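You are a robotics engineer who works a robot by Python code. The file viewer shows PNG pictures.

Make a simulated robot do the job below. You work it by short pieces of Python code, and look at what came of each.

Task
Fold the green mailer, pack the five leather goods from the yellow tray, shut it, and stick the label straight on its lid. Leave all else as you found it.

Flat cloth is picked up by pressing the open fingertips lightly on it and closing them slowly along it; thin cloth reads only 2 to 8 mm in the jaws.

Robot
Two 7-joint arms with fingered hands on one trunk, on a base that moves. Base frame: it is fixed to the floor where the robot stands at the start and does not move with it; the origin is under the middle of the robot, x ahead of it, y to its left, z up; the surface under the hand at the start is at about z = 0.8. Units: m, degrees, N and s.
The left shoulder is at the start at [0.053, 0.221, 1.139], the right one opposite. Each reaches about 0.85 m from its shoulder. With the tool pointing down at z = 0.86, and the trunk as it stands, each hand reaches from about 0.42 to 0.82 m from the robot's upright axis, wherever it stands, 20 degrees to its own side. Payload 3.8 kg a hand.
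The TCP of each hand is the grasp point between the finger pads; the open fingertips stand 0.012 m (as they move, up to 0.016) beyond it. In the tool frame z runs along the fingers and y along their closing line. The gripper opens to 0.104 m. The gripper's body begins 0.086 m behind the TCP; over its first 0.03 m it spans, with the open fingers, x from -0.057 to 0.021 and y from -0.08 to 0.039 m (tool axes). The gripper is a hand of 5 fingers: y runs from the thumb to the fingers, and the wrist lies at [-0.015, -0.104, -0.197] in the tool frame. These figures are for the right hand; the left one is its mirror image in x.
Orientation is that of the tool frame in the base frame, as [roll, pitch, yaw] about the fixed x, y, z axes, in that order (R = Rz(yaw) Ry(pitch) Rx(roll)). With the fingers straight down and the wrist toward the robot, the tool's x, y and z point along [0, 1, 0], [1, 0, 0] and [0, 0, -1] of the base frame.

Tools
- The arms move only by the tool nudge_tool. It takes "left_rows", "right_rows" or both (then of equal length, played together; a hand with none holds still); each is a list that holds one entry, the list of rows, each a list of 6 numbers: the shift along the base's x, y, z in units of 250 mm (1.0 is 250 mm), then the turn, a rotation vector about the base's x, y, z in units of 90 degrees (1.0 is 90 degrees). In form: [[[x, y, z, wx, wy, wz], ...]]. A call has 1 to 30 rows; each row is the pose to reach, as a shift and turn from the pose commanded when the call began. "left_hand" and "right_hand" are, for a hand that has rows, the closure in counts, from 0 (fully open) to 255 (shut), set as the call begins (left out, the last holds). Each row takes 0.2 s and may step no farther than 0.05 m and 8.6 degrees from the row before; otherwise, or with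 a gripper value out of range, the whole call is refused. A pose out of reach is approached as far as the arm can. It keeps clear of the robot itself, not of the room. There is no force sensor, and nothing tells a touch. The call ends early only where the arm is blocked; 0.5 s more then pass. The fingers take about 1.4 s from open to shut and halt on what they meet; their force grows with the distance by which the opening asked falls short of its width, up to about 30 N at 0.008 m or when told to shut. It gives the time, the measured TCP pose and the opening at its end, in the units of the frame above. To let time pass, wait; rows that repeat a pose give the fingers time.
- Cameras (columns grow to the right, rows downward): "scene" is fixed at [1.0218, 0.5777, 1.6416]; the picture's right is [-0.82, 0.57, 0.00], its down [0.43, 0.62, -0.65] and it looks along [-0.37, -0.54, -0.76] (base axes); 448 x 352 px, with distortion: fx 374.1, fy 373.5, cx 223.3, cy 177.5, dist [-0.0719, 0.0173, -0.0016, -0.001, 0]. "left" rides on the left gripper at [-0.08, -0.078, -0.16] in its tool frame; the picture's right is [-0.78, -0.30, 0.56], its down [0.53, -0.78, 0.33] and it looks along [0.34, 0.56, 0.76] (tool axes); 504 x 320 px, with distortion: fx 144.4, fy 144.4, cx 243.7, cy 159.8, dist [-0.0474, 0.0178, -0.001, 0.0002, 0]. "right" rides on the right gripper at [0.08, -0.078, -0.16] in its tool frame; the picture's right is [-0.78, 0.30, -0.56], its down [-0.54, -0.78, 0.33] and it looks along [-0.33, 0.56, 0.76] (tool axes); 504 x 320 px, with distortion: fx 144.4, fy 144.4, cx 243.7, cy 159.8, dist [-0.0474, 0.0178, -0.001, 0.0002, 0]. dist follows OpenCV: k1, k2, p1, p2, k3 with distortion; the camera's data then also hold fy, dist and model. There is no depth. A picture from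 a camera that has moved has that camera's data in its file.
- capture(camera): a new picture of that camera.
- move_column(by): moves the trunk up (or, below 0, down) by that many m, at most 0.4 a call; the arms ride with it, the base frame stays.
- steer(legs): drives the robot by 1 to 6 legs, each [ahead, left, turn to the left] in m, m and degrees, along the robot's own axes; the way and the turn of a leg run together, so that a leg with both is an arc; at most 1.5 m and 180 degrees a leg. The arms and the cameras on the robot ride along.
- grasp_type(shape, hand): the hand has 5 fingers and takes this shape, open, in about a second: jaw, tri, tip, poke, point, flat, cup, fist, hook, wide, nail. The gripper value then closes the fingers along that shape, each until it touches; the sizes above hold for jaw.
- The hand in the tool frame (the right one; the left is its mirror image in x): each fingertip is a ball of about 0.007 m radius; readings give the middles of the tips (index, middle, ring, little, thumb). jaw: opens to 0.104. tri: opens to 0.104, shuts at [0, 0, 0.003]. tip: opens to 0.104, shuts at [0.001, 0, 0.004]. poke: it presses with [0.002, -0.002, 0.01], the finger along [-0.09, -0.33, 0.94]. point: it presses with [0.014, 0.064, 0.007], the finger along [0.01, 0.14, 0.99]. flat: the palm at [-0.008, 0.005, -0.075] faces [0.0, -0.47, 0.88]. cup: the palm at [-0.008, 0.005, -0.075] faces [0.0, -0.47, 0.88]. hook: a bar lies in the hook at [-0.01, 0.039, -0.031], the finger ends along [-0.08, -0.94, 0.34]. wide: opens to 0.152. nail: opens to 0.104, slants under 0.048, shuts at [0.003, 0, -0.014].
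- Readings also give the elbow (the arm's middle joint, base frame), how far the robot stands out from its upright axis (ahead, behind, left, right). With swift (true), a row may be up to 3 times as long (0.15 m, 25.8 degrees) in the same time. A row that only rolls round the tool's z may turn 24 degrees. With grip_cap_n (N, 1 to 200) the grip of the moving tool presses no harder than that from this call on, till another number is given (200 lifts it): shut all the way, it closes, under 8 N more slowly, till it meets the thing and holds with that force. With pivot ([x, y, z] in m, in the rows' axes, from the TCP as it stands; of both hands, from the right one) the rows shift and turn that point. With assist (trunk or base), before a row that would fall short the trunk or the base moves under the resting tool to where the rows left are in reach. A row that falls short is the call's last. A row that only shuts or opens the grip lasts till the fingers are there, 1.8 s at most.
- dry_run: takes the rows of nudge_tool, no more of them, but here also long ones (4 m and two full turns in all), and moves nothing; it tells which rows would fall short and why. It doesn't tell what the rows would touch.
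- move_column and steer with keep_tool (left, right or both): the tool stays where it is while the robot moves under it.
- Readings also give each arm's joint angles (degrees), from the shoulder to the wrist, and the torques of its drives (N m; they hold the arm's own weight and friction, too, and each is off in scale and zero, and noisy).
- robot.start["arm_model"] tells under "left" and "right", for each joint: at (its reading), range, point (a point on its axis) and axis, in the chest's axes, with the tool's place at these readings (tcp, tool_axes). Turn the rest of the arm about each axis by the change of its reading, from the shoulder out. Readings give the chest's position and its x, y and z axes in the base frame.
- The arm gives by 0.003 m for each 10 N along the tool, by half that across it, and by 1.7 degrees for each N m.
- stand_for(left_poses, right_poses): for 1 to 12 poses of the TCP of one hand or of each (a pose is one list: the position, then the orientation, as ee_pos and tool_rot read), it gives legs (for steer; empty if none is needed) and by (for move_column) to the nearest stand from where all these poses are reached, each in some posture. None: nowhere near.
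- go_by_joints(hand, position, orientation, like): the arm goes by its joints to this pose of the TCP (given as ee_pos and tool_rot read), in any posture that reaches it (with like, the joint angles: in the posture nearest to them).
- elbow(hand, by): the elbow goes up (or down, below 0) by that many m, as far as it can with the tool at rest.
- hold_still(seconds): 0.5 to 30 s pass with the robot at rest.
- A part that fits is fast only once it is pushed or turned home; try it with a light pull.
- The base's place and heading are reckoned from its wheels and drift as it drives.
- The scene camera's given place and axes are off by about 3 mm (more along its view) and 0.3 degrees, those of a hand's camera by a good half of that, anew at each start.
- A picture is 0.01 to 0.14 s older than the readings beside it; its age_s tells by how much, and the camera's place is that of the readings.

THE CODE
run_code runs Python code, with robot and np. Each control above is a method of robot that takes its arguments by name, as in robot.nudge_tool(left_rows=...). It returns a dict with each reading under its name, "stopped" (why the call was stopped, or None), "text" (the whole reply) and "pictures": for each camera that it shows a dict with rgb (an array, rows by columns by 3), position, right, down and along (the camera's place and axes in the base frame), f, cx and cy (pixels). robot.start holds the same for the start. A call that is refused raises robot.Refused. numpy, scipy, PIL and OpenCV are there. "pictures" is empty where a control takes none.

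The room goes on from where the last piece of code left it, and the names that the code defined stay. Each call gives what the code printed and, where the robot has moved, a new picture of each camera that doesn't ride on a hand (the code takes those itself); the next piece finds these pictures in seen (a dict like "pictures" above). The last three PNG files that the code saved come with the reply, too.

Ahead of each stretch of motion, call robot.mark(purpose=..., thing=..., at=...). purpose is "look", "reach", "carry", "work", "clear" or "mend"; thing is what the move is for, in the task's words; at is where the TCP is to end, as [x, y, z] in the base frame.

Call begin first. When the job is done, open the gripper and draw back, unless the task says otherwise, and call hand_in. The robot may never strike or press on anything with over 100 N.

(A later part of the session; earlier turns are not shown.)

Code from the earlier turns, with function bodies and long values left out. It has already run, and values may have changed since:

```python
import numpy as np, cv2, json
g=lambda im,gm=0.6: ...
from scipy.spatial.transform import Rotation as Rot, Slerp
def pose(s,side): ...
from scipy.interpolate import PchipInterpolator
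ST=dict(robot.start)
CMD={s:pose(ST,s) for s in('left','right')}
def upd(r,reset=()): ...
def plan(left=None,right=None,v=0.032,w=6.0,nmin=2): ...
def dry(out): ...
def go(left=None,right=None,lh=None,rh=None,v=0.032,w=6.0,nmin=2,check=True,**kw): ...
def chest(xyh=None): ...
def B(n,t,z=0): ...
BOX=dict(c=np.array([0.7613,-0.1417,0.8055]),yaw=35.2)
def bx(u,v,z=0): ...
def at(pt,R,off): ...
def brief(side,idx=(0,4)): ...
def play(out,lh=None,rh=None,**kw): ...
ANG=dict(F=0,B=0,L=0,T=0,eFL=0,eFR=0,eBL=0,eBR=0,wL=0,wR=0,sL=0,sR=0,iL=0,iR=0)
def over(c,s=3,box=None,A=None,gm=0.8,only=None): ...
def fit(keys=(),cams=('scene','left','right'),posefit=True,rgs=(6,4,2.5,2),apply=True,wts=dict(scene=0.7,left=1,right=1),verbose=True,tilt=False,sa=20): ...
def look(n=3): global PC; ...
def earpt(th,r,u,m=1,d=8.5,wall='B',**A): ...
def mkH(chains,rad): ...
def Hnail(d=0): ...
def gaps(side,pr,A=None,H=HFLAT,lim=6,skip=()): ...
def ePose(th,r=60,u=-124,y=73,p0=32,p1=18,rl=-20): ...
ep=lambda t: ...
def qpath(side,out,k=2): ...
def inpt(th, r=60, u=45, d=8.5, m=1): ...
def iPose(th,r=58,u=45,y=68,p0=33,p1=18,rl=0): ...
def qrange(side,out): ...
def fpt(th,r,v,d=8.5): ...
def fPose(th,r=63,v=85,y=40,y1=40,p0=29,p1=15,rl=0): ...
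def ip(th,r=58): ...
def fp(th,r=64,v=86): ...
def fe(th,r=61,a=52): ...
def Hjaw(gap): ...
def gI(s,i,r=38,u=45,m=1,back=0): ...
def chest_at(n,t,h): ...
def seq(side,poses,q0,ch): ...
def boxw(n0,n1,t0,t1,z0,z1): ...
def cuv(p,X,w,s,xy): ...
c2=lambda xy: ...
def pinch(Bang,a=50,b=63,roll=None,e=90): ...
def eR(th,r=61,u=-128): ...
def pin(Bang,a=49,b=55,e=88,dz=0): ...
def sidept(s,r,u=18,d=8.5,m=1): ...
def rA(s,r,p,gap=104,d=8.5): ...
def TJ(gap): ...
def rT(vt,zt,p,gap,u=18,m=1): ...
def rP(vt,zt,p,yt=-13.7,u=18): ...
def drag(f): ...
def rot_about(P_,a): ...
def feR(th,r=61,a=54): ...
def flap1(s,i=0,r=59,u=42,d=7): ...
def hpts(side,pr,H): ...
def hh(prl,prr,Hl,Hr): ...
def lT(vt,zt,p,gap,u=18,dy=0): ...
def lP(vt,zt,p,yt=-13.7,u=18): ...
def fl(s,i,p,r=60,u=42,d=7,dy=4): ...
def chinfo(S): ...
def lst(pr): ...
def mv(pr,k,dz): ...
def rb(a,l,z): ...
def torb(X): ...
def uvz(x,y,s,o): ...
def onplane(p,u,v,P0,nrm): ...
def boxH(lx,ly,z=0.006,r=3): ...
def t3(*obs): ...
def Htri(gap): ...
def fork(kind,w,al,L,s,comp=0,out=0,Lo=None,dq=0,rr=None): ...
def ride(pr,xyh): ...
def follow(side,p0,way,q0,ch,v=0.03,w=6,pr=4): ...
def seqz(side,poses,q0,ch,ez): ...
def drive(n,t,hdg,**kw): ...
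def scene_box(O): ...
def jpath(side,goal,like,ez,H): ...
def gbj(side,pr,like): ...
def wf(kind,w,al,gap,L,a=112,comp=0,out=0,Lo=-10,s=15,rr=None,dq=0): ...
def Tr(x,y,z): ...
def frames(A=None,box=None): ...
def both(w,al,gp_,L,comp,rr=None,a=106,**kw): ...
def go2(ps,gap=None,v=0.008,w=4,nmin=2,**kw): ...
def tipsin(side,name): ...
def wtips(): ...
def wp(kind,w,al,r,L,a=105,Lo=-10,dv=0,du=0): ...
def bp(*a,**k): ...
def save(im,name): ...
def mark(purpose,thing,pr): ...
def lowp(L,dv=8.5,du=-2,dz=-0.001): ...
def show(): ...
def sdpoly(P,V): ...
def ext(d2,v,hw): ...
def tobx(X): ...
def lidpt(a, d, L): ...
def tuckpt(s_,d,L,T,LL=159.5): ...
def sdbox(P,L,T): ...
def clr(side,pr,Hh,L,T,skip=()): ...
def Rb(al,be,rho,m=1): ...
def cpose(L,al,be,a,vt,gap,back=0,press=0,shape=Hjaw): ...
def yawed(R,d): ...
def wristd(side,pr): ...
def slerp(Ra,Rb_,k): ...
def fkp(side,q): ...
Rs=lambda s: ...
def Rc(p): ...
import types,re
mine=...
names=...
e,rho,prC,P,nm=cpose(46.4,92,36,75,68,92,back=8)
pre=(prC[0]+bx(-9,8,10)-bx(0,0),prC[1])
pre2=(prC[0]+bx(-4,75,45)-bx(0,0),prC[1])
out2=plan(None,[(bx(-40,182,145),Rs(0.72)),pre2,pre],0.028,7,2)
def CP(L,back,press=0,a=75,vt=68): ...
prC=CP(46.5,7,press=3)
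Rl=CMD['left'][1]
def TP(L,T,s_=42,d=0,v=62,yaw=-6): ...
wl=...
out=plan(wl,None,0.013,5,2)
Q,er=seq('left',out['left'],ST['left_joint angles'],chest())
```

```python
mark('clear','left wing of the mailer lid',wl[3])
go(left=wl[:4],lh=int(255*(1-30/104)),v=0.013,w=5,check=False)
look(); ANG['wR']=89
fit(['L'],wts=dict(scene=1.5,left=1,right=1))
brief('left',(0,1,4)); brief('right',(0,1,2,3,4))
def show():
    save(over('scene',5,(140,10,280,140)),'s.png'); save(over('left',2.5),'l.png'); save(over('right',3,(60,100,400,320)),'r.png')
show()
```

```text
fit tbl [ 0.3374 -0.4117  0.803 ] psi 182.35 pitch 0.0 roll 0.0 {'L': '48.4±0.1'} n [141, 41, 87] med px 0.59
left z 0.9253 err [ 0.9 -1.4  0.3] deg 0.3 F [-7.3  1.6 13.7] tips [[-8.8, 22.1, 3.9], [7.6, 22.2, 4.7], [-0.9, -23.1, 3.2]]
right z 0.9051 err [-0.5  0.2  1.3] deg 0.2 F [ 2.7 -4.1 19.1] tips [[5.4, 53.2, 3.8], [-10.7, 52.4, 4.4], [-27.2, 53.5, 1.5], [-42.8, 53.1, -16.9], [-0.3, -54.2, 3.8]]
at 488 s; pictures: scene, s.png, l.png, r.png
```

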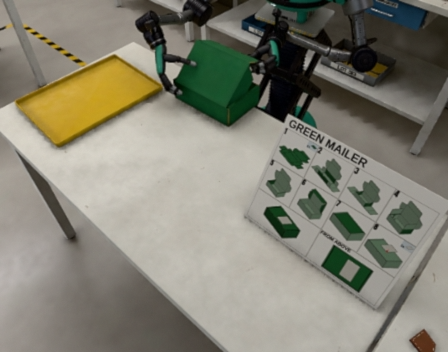

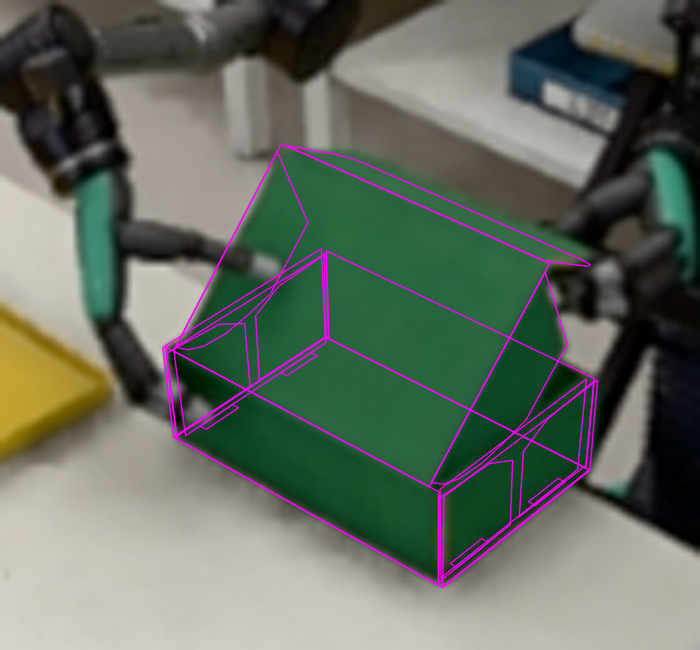

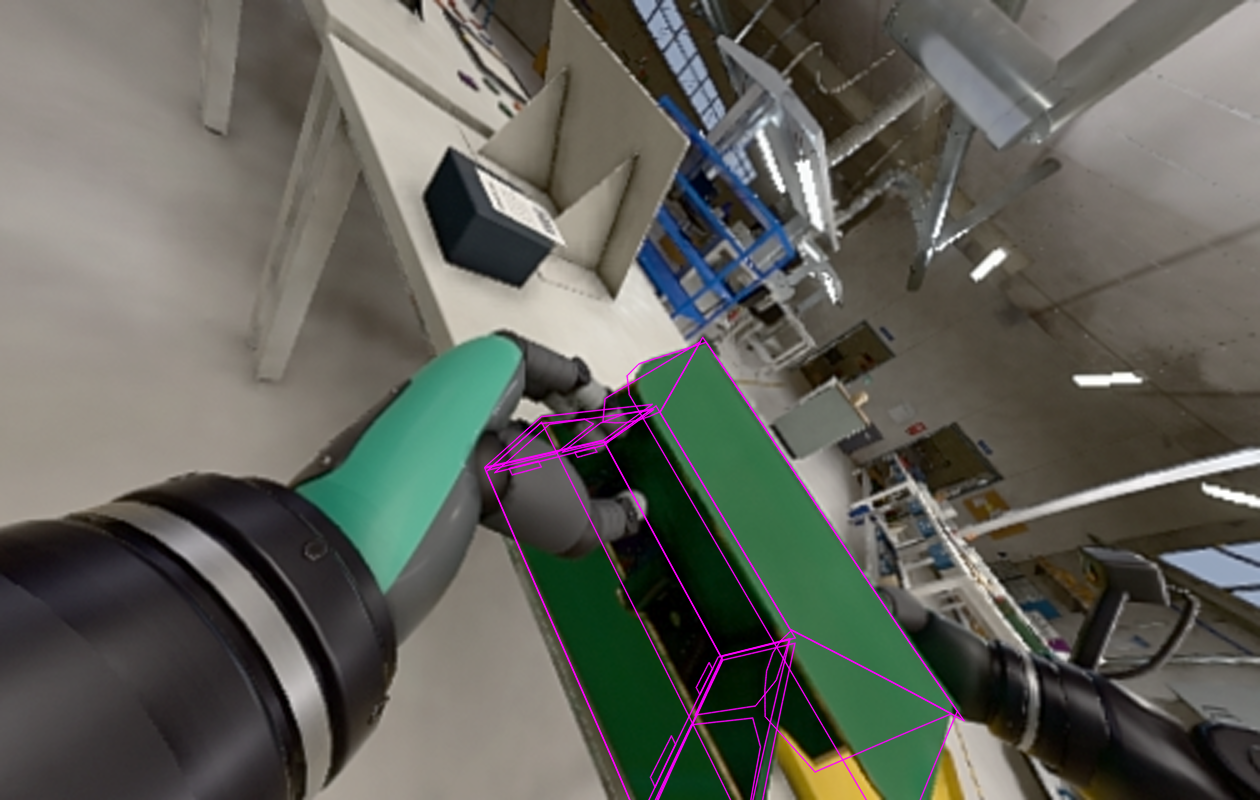

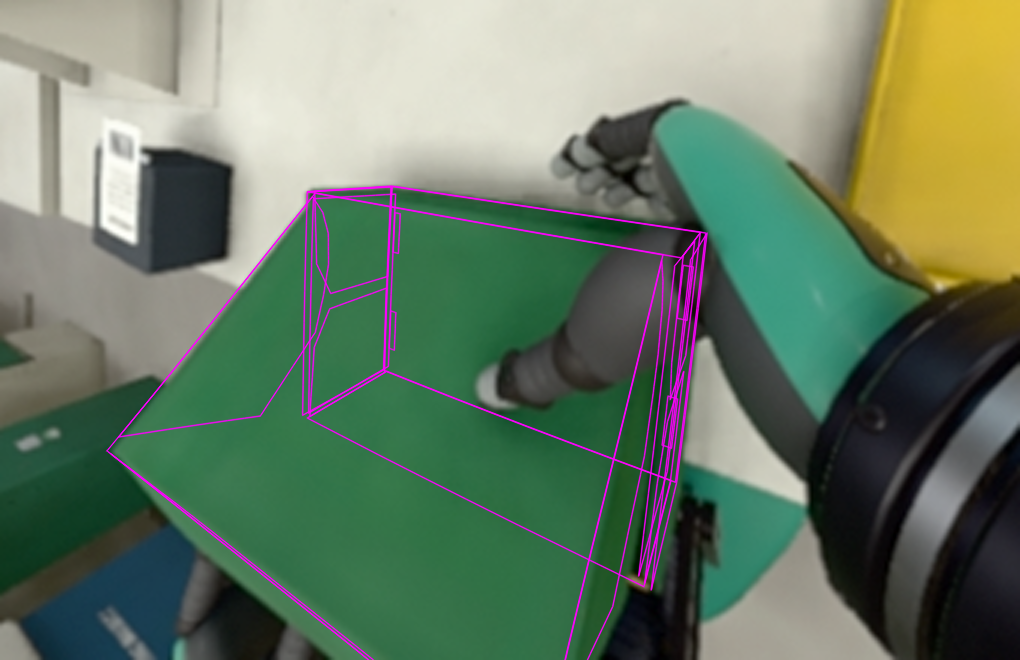

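```python
wl=[(bx(126,-35,128),yawed(Rl,-5)),(bx(130,25,146),yawed(Rl,-5)),TP(56,72,d=14)]
wr=[CP(50,5,press=2.5),CP(53,3,press=3),CP(56,1,press=3.5)]
out=plan(wl,wr,0.016,5,2)
n=len(out['left'])
for i,pr in enumerate(out['left']):
    L_=48.4+7.6*(i+1)/n; print(tobx(pr[0]).round(0),gaps('left',pr,{**ANG,'L':L_},H=Htri(10),lim=30),tobx(out['right'][i][0]).round(0))
if dry(out):
    mark('work','mailer lid and its tuck flap',wl[-1])
    play(out,lh=255)
    look(); ANG['L']=56
    fit(['L','T'],wts=dict(scene=1.5,left=1,right=1))
    brief('left',(0,1,4)); brief('right',(0,1,2,3,4)); show()
```

```text
[109. -63. 123.] {'T': '12@i2.8'} [-76.  66. 101.]
[118. -52. 125.] {'T': '11@i3.0'} [-74.  67. 100.]
[125. -39. 127.] {'T': '13@i3.0'} [-73.  68. 100.]
[128. -25. 130.] {'T': '13@i3.0'} [-72.  68.  99.]
[130. -10. 134.] {'T': '13@i3.0'} [-71.  68.  99.]
[131.   5. 138.] {'T': '14@i3.0'} [-70.  69.  98.]
[131.  18. 143.] {'T': '16@m3.0'} [-69.  69.  97.]
[129.  30. 148.] {'T': '13@m3.0'} [-68.  69.  96.]
[124.  42. 154.] {'T': '11@m3.0'} [-67.  69.  95.]
[116.  53. 161.] {'T': '12@m3.0'} [-66.  69.  94.]
[106.  63. 167.] {'T': '13@m3.0'} [-66.  69.  93.]
[100.  68. 171.] {'T': '14@m3.0'} [-65.  69.  92.]
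dry(12 rows): every row is in reach
fit tbl [ 0.3323 -0.412   0.803 ] psi 180.76 pitch 0.0 roll 0.0 {'L': '53.6±0.1', 'T': '69.8±1.0'} n [145, 96, 86] med px 0.50
left z 0.9743 err [ 0.1 -1.2  0.2] deg 0.3 F [-2.1 -0.8 15.9] tips [[-9.6, 3.9, 4.3], [8.3, 2.8, 3.8], [0.5, -3.6, 2.7]]
right z 0.8973 err [0.8 0.3 2. ] deg 0.7 F [ 3.3 -3.  18. ] tips [[5.4, 53.2, 3.8], [-10.7, 52.4, 4.4], [-27.2, 53.5, 1.5], [-42.8, 53.1, -16.9], [-0.2, -55.4, 2.5]]
at 491 s; pictures: scene, s.png, l.png, r.png
```

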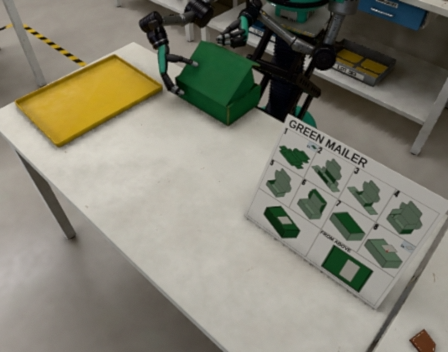

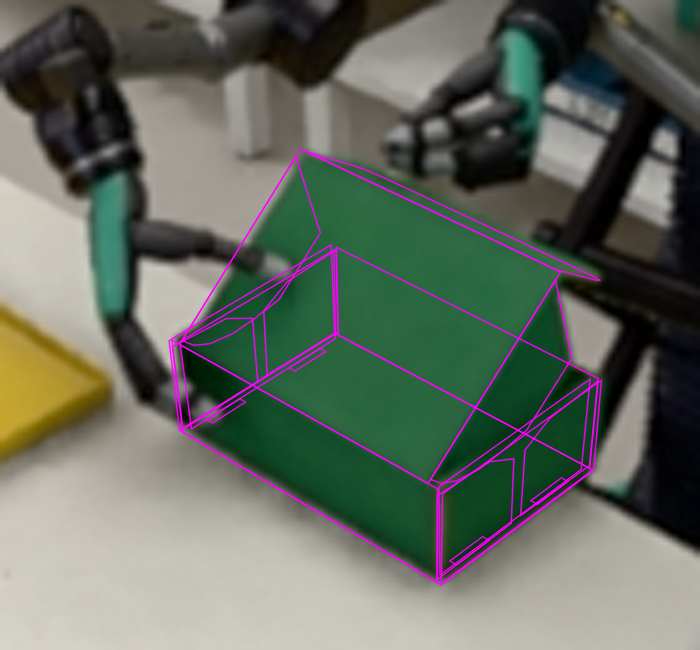

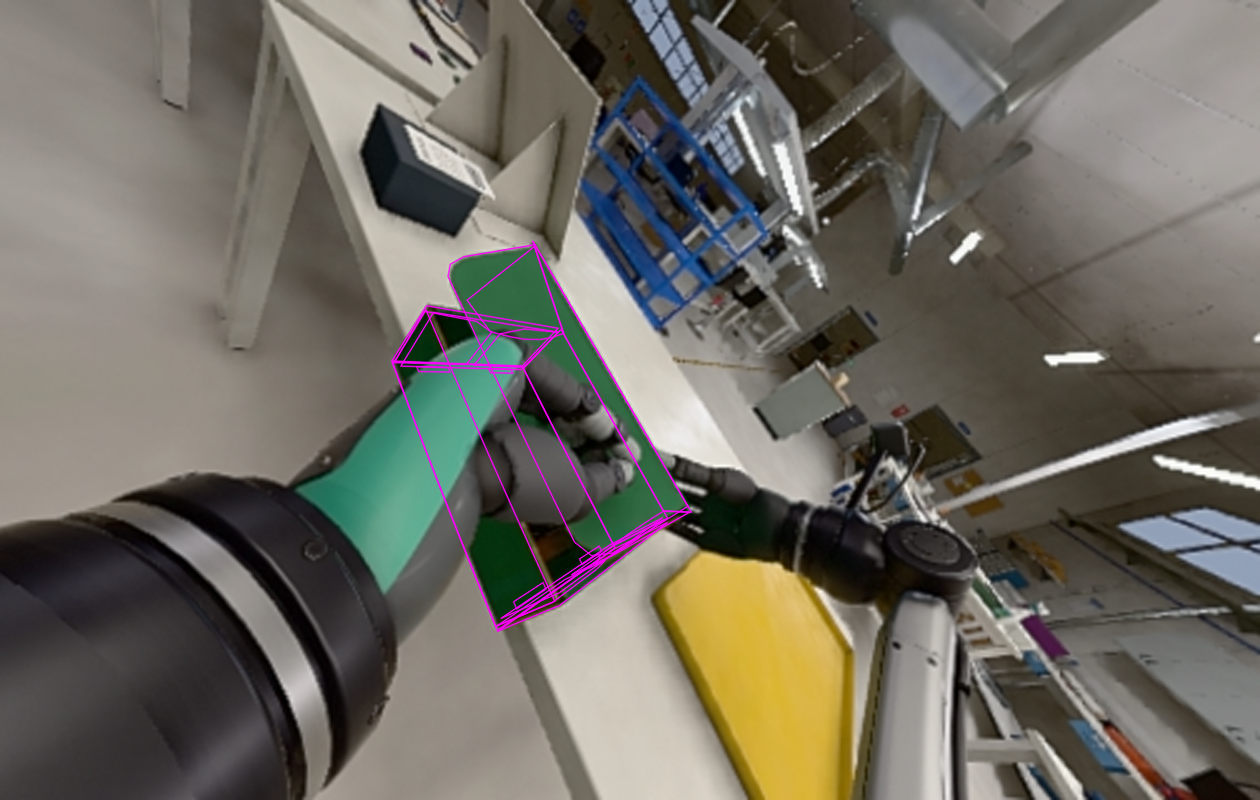

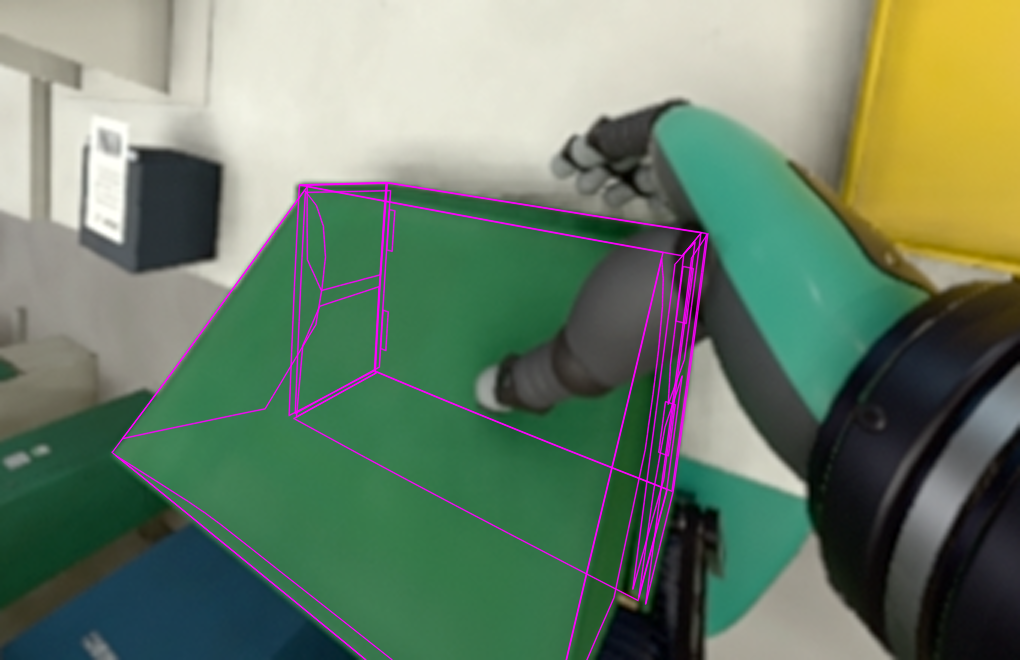

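```python
def tipb(side,i):
    t,R=pose(ST,side); return tobx(t+R@np.array(ST[side+'_fingertips'][i]))
def inlid(P,L):
    s,c=np.sin(np.radians(L-0.5)),np.cos(np.radians(L-0.5)); d=np.array([P[0]+82.7,P[2]-79.5]); return np.array([d@[s,c],d@[-c,s],P[1]]).round(1)
print(inlid(tipb('right',4),ANG['L']),[tipb('right',i).round(0) for i in range(4)],tipb('left',1).round(1))
def sh(pr,du): return (pr[0]+bx(du,0)-bx(0,0),pr[1])
a_=float(inlid(tipb('right',4),ANG['L'])[0]); v_=float(tipb('right',4)[1])
K=[(54,70,4,6,0),(54.5,76,0,5,-1),(56,90,-1.5,2,-5),(58,101,-2.5,0,-9),(59,108,-3,-1,-12)]
wl=[sh(TP(L,T,d=d),du) for L,T,d,b,du in K]; wr=[sh(CP(L,b,press=3,a=a_,vt=v_),du) for L,T,d,b,du in K]
def sync(wl,wr,nper):
    o={'left':[],'right':[]}
    for s,w in(('left',wl),('right',wr)):
        if w is None: del o[s]; continue
        P=[CMD[s]]+list(w); T=np.r_[0,np.cumsum(nper)]; f=PchipInterpolator(T,np.array([p_[0] for p_ in P])); sl=Slerp(T,Rot.from_matrix(np.array([p_[1] for p_ in P])))
        o[s]=[(f(k),sl(k).as_matrix()) for k in range(1,T[-1]+1)]
    return o
out=sync(wl,wr,[2,1,2,2,2])
print(tobx(CMD['right'][0]).round(1))
for a,b in zip(out['left'],out['right']): print(tobx(a[0]).round(1),tobx(b[0]).round(1))
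if dry(out):
    mark('work','tuck flap of the mailer lid',wl[-1])
    play(out)
    look(); ANG.update(L=59,T=104); BOX['c']=bx(-12,0)
    fit(['L','T'],wts=dict(scene=1.5,left=1,right=1))
    brief('left',(0,1,4)); brief('right',(0,1,2,3,4)); show()
    print(inlid(tipb('right',4),ANG['L']),[tipb('right',i).round(0) for i in range(4)],tipb('left',1).round(1))
```

```text
[72.1  7.4 67.2] [array([-114.,   57.,   62.]), array([-106.,   67.,   52.]), array([-100.,   79.,   42.]), array([-100.,  104.,   41.])] [ 90.1  70.2 162.3]
[-72.1  66.4  92.3]
[ 92.3  69.3 170.9] [-70.2  67.3  93.1]
[ 91.5  68.3 170.5] [-69.6  67.7  93.4]
[ 86.9  68.3 161.7] [-70.2  67.7  92.9]
[ 82.   68.3 154.6] [-71.1  67.7  91.7]
[ 77.   68.3 148.4] [-72.2  67.8  90.3]
[ 72.   68.3 142.5] [-73.4  67.8  89.2]
[ 67.3  68.3 137.8] [-74.7  67.8  88.3]
[ 63.4  68.3 134.8] [-75.7  67.8  87.5]
[ 59.9  68.3 133. ] [-76.7  67.8  86.9]
dry(9 rows): every row is in reach
fit tbl [ 0.337  -0.4111  0.803 ] psi 182.04 pitch 0.0 roll 0.0 {'L': '56.4±0.1', 'T': '111.7±0.9'} n [145, 73, 89] med px 0.47
left z 0.9361 err [-0.2 -0.6  0.1] deg 0.3 F [ 5.5 -0.6 14.1] tips [[-8.2, 2.7, 3.5], [8.0, 2.6, 4.1], [0.5, -3.6, 2.7]]
right z 0.8910 err [-0.5 -0.4  1.1] deg 0.2 F [ 1.6 -3.1 20. ] tips [[5.4, 53.2, 3.8], [-10.7, 52.4, 4.4], [-27.2, 53.5, 1.5], [-42.8, 53.1, -16.9], [1.7, -54.0, 3.3]]
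[69.1  5.9 67.4] [array([-111.,   64.,   55.]), array([-102.,   73.,   45.]), array([-95.,  85.,  36.]), array([-94., 109.,  34.])] [ 63.3  67.1 124.4]
at 497 s; pictures: scene, s.png, l.png, r.png
```

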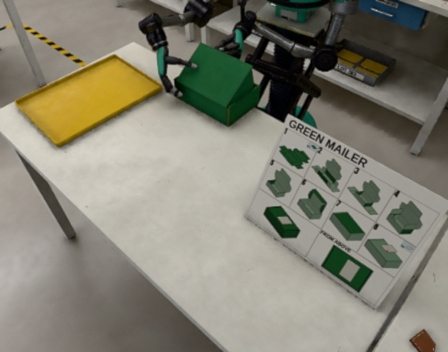

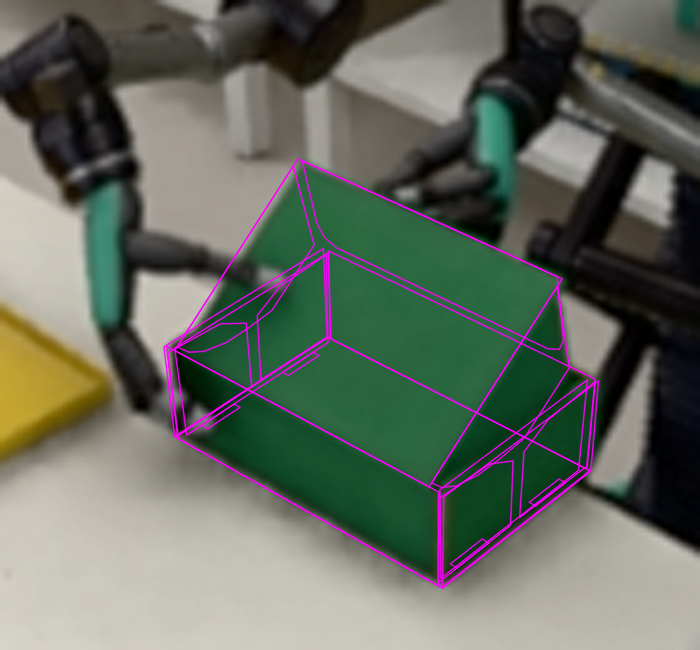

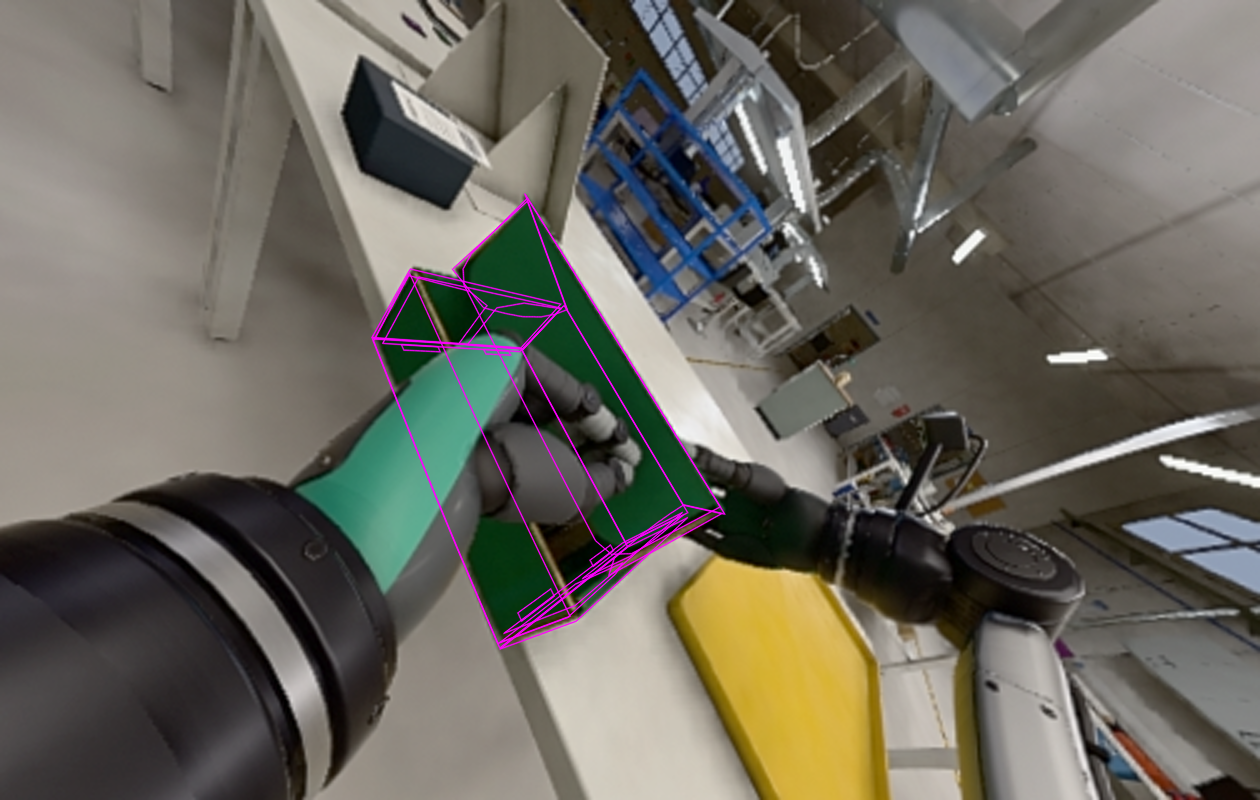

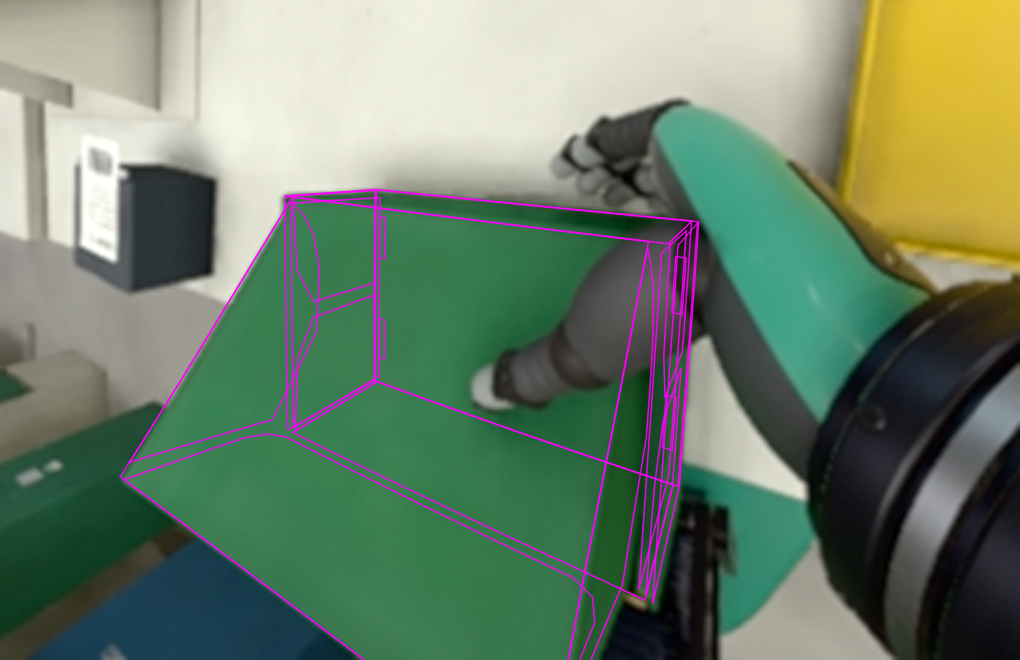

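```python
a_=float(inlid(tipb('right',4),ANG['L'])[0]); v_=float(tipb('right',4)[1])
print(tobx(TP(56.4,111,s_=46.5,d=-2)[0]).round(1),tobx(CMD['left'][0]).round(1),tobx(CP(56.4,2,press=3,a=a_,vt=v_)[0]).round(1),tobx(CMD['right'][0]).round(1))
K=[(60,110,46,1,-3),(65,109,45,0,-8),(70.5,107,44,0,-13)]
wl=[sh(TP(L,T,s_=s_,d=-2),du) for L,T,s_,b,du in K]; wr=[sh(CP(L+1,b,press=3+0.15*(L-56),a=a_,vt=v_),du) for L,T,s_,b,du in K]
out=sync(wl,wr,[3,3,4])
for a,b in zip(out['left'],out['right']): print(tobx(a[0]).round(1),tobx(b[0]).round(1))
print(gaps('left',TP(70.5,107,s_=44,d=-2),{**ANG,'L':70.5,'T':107},H=Htri(0),lim=15))
if dry(out):
    mark('work','mailer lid and its tuck flap',wl[-1])
    play(out)
    look(); ANG.update(L=70,T=107); BOX['c']=bx(-10,0)
    fit(['L','T'],wts=dict(scene=1.5,left=1,right=1))
    brief('left',(0,1,4)); brief('right',(0,1,2,3,4)); show()
    print(inlid(tipb('right',4),ANG['L']),[tipb('right',i).round(0) for i in range(4)],tipb('left',1).round(1))
    save(cv2.resize(g(PC['left']['rgb'][80:300,130:330],0.55),None,fx=5,fy=5,interpolation=cv2.INTER_CUBIC),'l.png')
```

```text
[ 69.8  68.2 134.8] [ 66.2  67.7 133. ] [-68.5  68.1  87.1] [-70.4  70.3  86.9]
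[ 68.2  67.9 131.2] [-69.6  69.2  85.9]
[ 69.6  68.1 128.9] [-69.2  68.5  84.8]
[ 70.1  68.2 126.1] [-69.2  68.   83.5]
[ 69.8  68.2 122.5] [-69.7  67.9  82. ]
[ 69.1  68.2 118.2] [-70.7  67.9  80.3]
[ 68.4  68.2 114. ] [-71.7  68.   78.7]
[ 67.9  68.2 110.4] [-72.5  68.   77.3]
[ 67.4  68.2 106.9] [-73.3  68.   75.9]
[ 67.   68.2 103.5] [-74.   68.   74.6]
[ 66.5  68.2 100.4] [-74.8  67.9  73.4]
{'F': '8@m2.5', 'T': '-2@i3.0'}
dry(10 rows): every row is in reach
fit tbl [ 0.3456 -0.4093  0.803 ] psi 184.12 pitch 0.0 roll 0.0 {'L': '70.2±0.1', 'T': '114.3±1.6'} n [146, 104, 101] med px 0.33
left z 0.9028 err [-3.  -0.7 -0.6] deg 0.3 F [ 5.   0.9 14.6] tips [[-7.7, 1.9, 2.8], [8.0, 2.6, 4.1], [0.5, -3.6, 2.7]]
right z 0.8801 err [-0.5  0.7  3.7] deg 0.6 F [ 0.8 -5.4 15.8] tips [[5.4, 53.2, 3.8], [-10.7, 52.4, 4.4], [-27.2, 53.5, 1.5], [-43.5, 54.2, -17.3], [1.4, -53.5, 2.0]]
[68.6  6.4 68.3] [array([-107.,   65.,   47.]), array([-98.,  74.,  37.]), array([-92.,  86.,  27.]), array([-91., 110.,  24.])] [77.5 65.6 91.1]
at 502 s; pictures: scene, s.png, r.png, l.png
```

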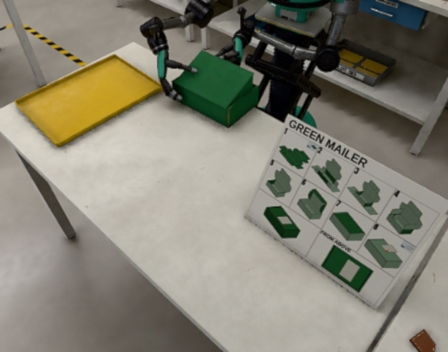

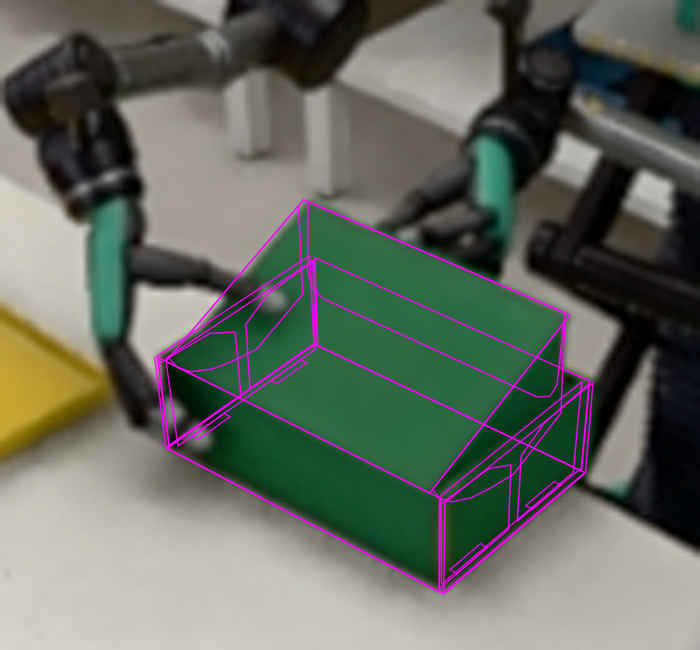

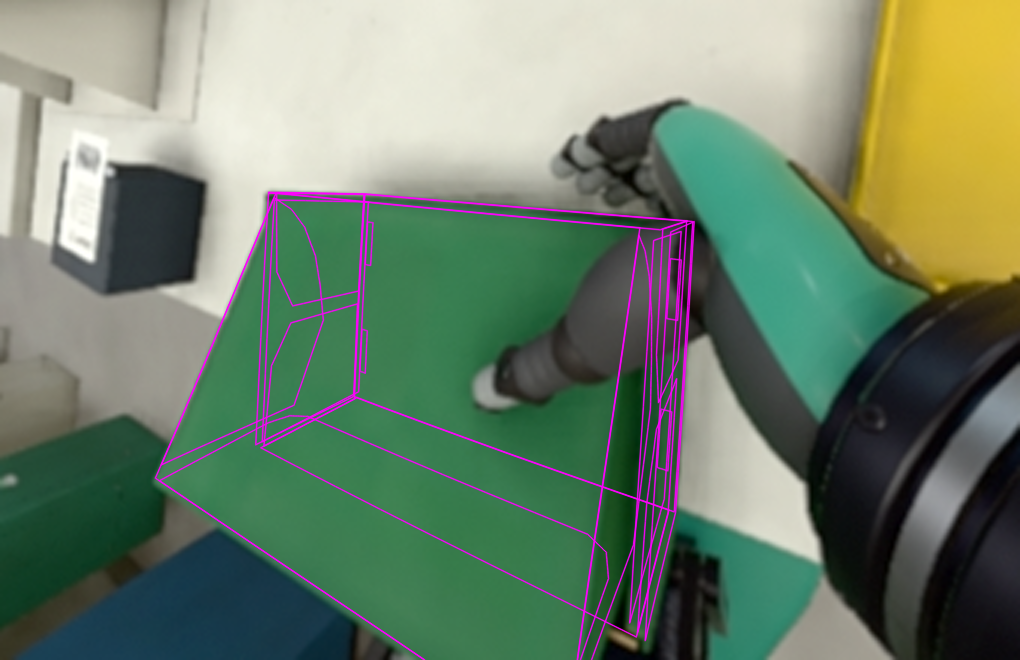

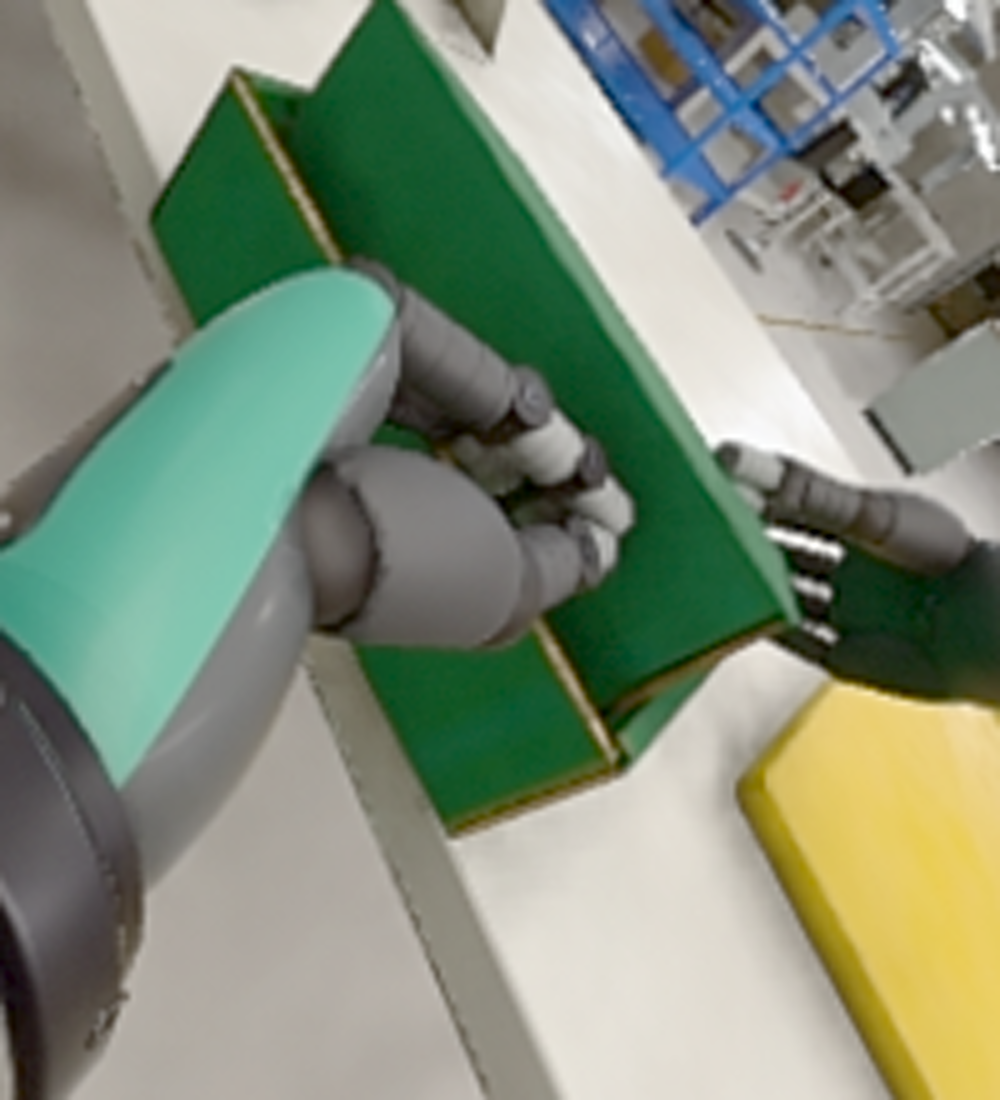

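```python
d_=B(0.040,-0.0,0)-B(0,0,0)
wl=[(CMD['left'][0]+d_,CMD['left'][1])]; wr=[(CMD['right'][0]+d_,CMD['right'][1])]
print(wristd('right',wr[0]),ST['right_joint angles'])
out=plan(wl,wr,0.008,4,2)
if dry(out):
    mark('work','green mailer',wl[-1])
    play(out)
    look(); BOX['c']=BOX['c']+d_; ANG['T']=110
    fit(['L'],wts=dict(scene=1.5,left=1,right=1))
    brief('left',(0,1,4)); brief('right',(0,1,2,3,4)); show()
    print(inlid(tipb('right',4),ANG['L']),[tipb('right',i).round(0) for i in range(4)],tipb('left',1).round(1))
```

```text
0.571 [47.9, 15.9, -15.1, 74.1, 58.7, -85.2, 53.2]
dry(6 rows): every row is in reach
fit tbl [ 0.3834 -0.4093  0.803 ] psi 184.53 pitch 0.0 roll 0.0 {'L': '70.0±0.1'} n [142, 110, 104] med px 0.42
left z 0.9026 err [-1.8 -1.  -0.8] deg 0.3 F [ 9.6 -0.2 15.9] tips [[-7.7, 1.9, 2.8], [8.0, 2.6, 4.1], [0.5, -3.6, 2.7]]
right z 0.8810 err [-0.4  0.2  4.6] deg 0.5 F [ 1.  -3.9 17.3] tips [[5.4, 53.2, 3.8], [-10.7, 52.4, 4.4], [-27.2, 53.5, 1.5], [-43.0, 53.2, -17.1], [-1.2, -53.5, 3.9]]
[68.3  4.4 69.4] [array([-109.,   66.,   48.]), array([-100.,   75.,   37.]), array([-94.,  87.,  27.]), array([-92., 111.,  26.])] [74.7 65.9 90.9]
at 507 s; pictures: scene, s.png, l.png, r.png
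```

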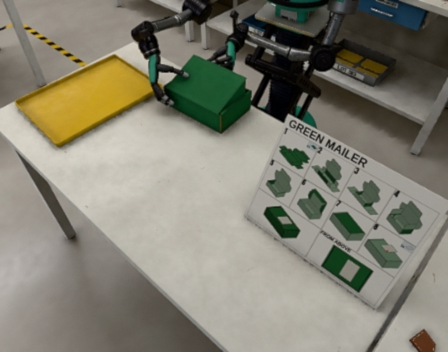

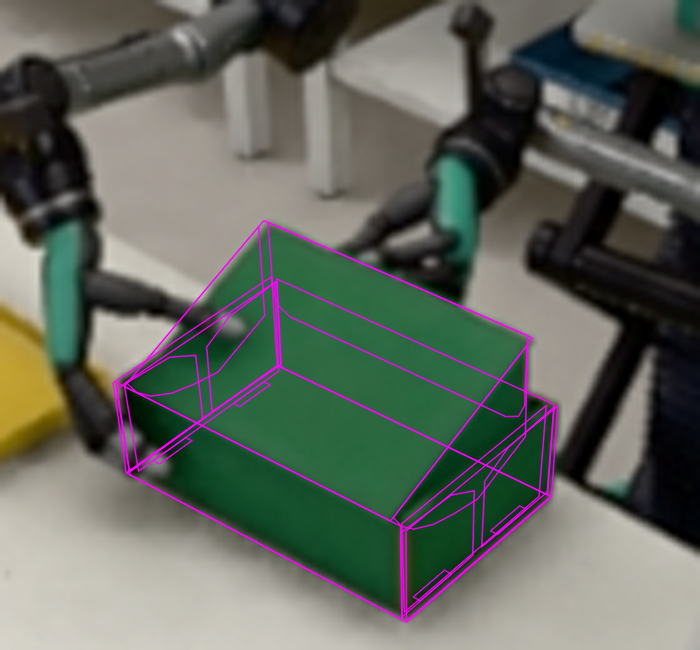

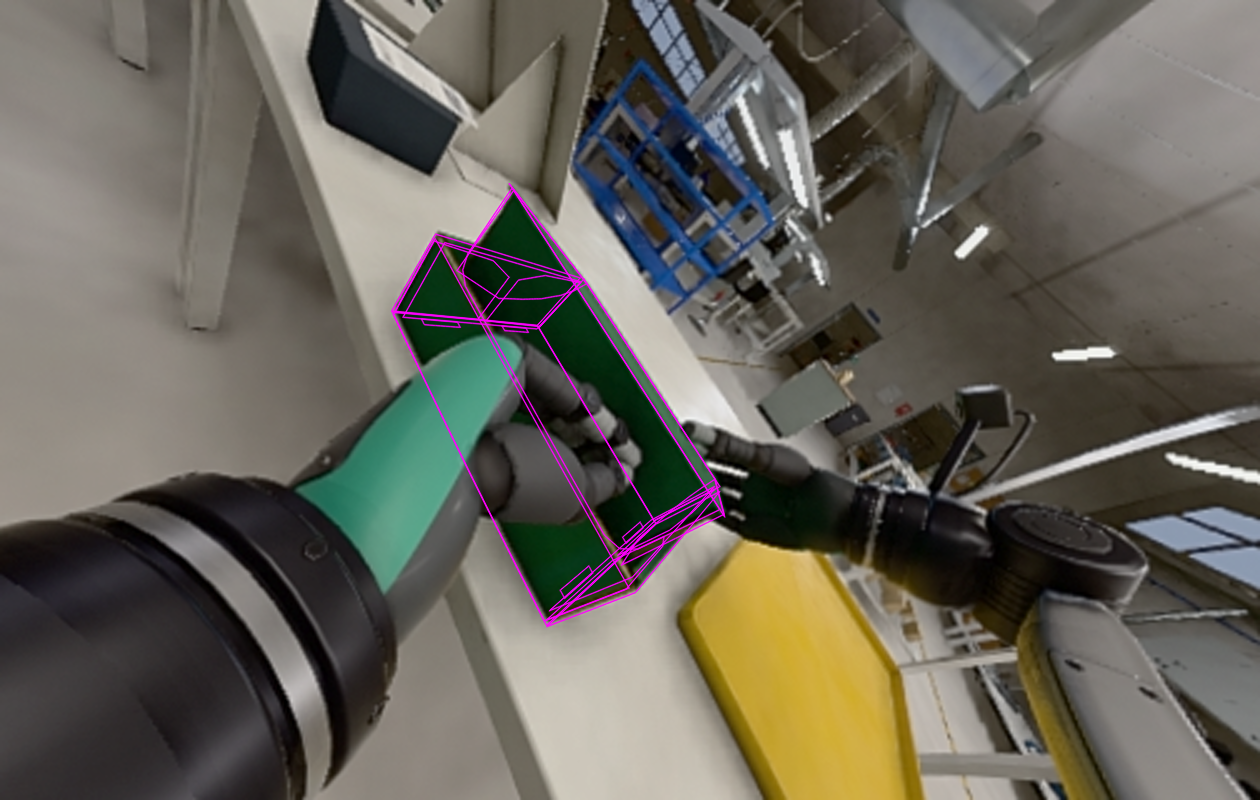

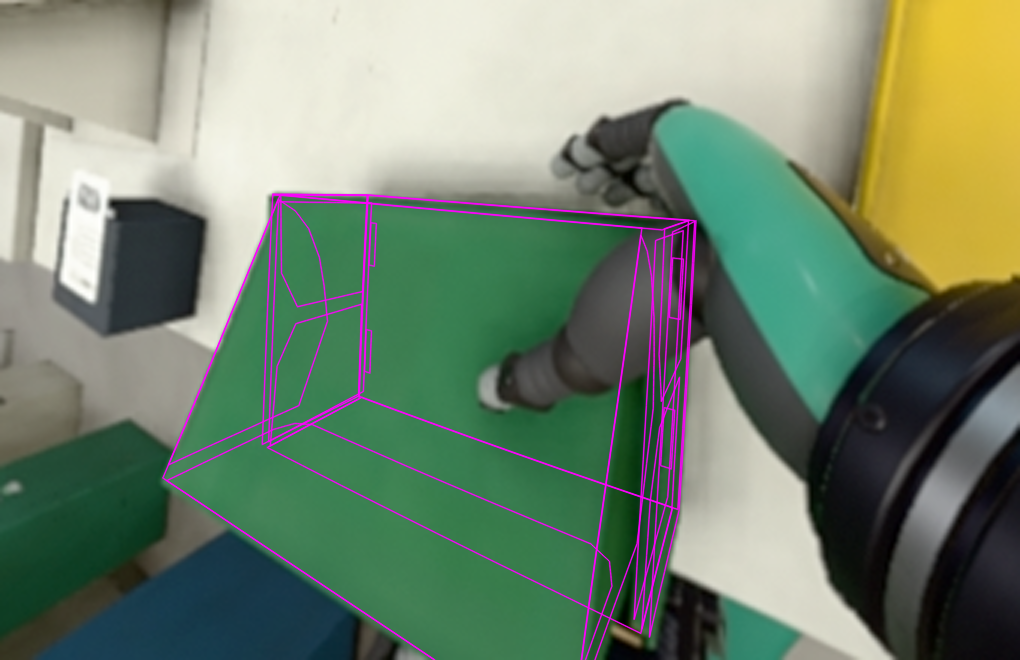

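```python
def pitched(R,d):
    ax=np.cross([0,0,1.],R[:,2]); ax/=np.linalg.norm(ax); return Rot.from_rotvec(ax*np.radians(d)).as_matrix()@R
Rp=pitched(yawed(Rl,-6),24); offm=np.array([0.008,0.003,0.004])
def LP(L,d=0,a=142,v=10,R=None):
    c=lidpt(a,7.2+d,L); return at(bx(c[0],v,c[1]),Rp if R is None else R,offm)
Rl6=yawed(Rl,-6)
wl=[at(bx(94,62,100),Rl6,offm)+(0.012,),at(bx(92,42,140),pitched(Rl6,10),offm)+(0.02,),at(bx(66,18,153),pitched(Rl6,21),offm)+(0.016,),LP(70,4)+(0.01,),LP(75,-2)+(0.007,),LP(81,-3)+(0.007,)]
out=plan(wl,None,0.012,6,2)
for pr in out['left']:
    print(tobx(pr[0]).round(0),gaps('left',pr,{**ANG,'T':100},H=Htri(0),lim=12),hh(pr,CMD['right'],Htri(0),Hjaw(92))[0])
print(gaps('left',LP(91,-3),{**ANG,'L':91,'T':90},H=Htri(0),lim=15))
if dry({'left':out['left']+[LP(86,-3),LP(92,-3)]}):
    mark('work','mailer lid',wl[-1])
    play(out)
    look(); ANG.update(L=80,T=95)
    fit(['L'],wts=dict(scene=1.5,left=1,right=1))
    brief('left',(0,1,4)); brief('right',(0,1,2,3,4)); show()
    print(inlid(tipb('right',4),ANG['L']),inlid(tipb('left',1),ANG['L']),ST['left_joint angles'])
```

```text
[ 84.  66. 101.] {'F': '9@m2.8', 'T': '-2@m3.0'} 83.7
[ 95.  64. 106.] {'T': '10@m3.0'} 95.6
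[ 98.  61. 116.] {} 99.3
[ 96.  51. 139.] {} 104.4
[ 92.  41. 152.] {} 107.8
[ 80.  30. 159.] {'L': '11@m3.0', 'T': '11@m3.0'} 104.3
[ 67.  21. 162.] {'L': '10@m3.0', 'T': '10@m3.0'} 99.0
[ 57.  16. 159.] {'L': '10@m3.0', 'T': '10@m3.0'} 91.6
[ 48.  13. 153.] {'L': '6@m3.0', 'T': '11@m2.5'} 83.3
[ 47.  13. 146.] {'L': '1@m3.0', 'T': '7@m2.0'} 79.6
[ 49.  13. 140.] {'L': '-6@m3.0', 'T': '1@m2.0'} 78.8
[ 52.  13. 133.] {'L': '-8@m2.0', 'T': '-6@m1.8'} 78.9
[ 54.  13. 126.] {'L': '-6@t2.5', 'T': '-8@t2.5'} 78.7
[ 56.  13. 120.] {'L': '-8@i2.5', 'T': '-7@t2.5'} 78.7
[ 57.  13. 116.] {'L': '-8@i2.0', 'T': '-7@t2.5'} 78.5
{'F': '10@r1.0', 'L': '-4@m3.0', 'T': '7@m2.2'}
dry(17 rows): every row is in reach
fit tbl [ 0.386  -0.4094  0.803 ] psi 184.98 pitch 0.0 roll 0.0 {'L': '81.0±0.1'} n [155, 119, 131] med px 0.73
left z 0.9205 err [ 0.7 -0.3  1.4] deg 0.4 F [ 1.4 -2.8 14.4] tips [[-9.4, 3.2, 4.1], [7.4, 3.9, 3.9], [0.5, -3.6, 2.7]]
right z 0.8766 err [-1.1  0.3  0.2] deg 0.1 F [ 3.  -3.5 21.9] tips [[5.4, 53.2, 3.8], [-10.7, 52.4, 4.4], [-27.2, 53.5, 1.5], [-44.2, 54.6, -17.2], [-1.2, -53.5, 3.9]]
[69.3 12.1 68.7] [143.8   5.9   9. ] [26.3, 0.8, -49.5, 112.6, -40.7, -92.4, 123.9]
at 513 s; pictures: scene, s.png, l.png, r.png
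```

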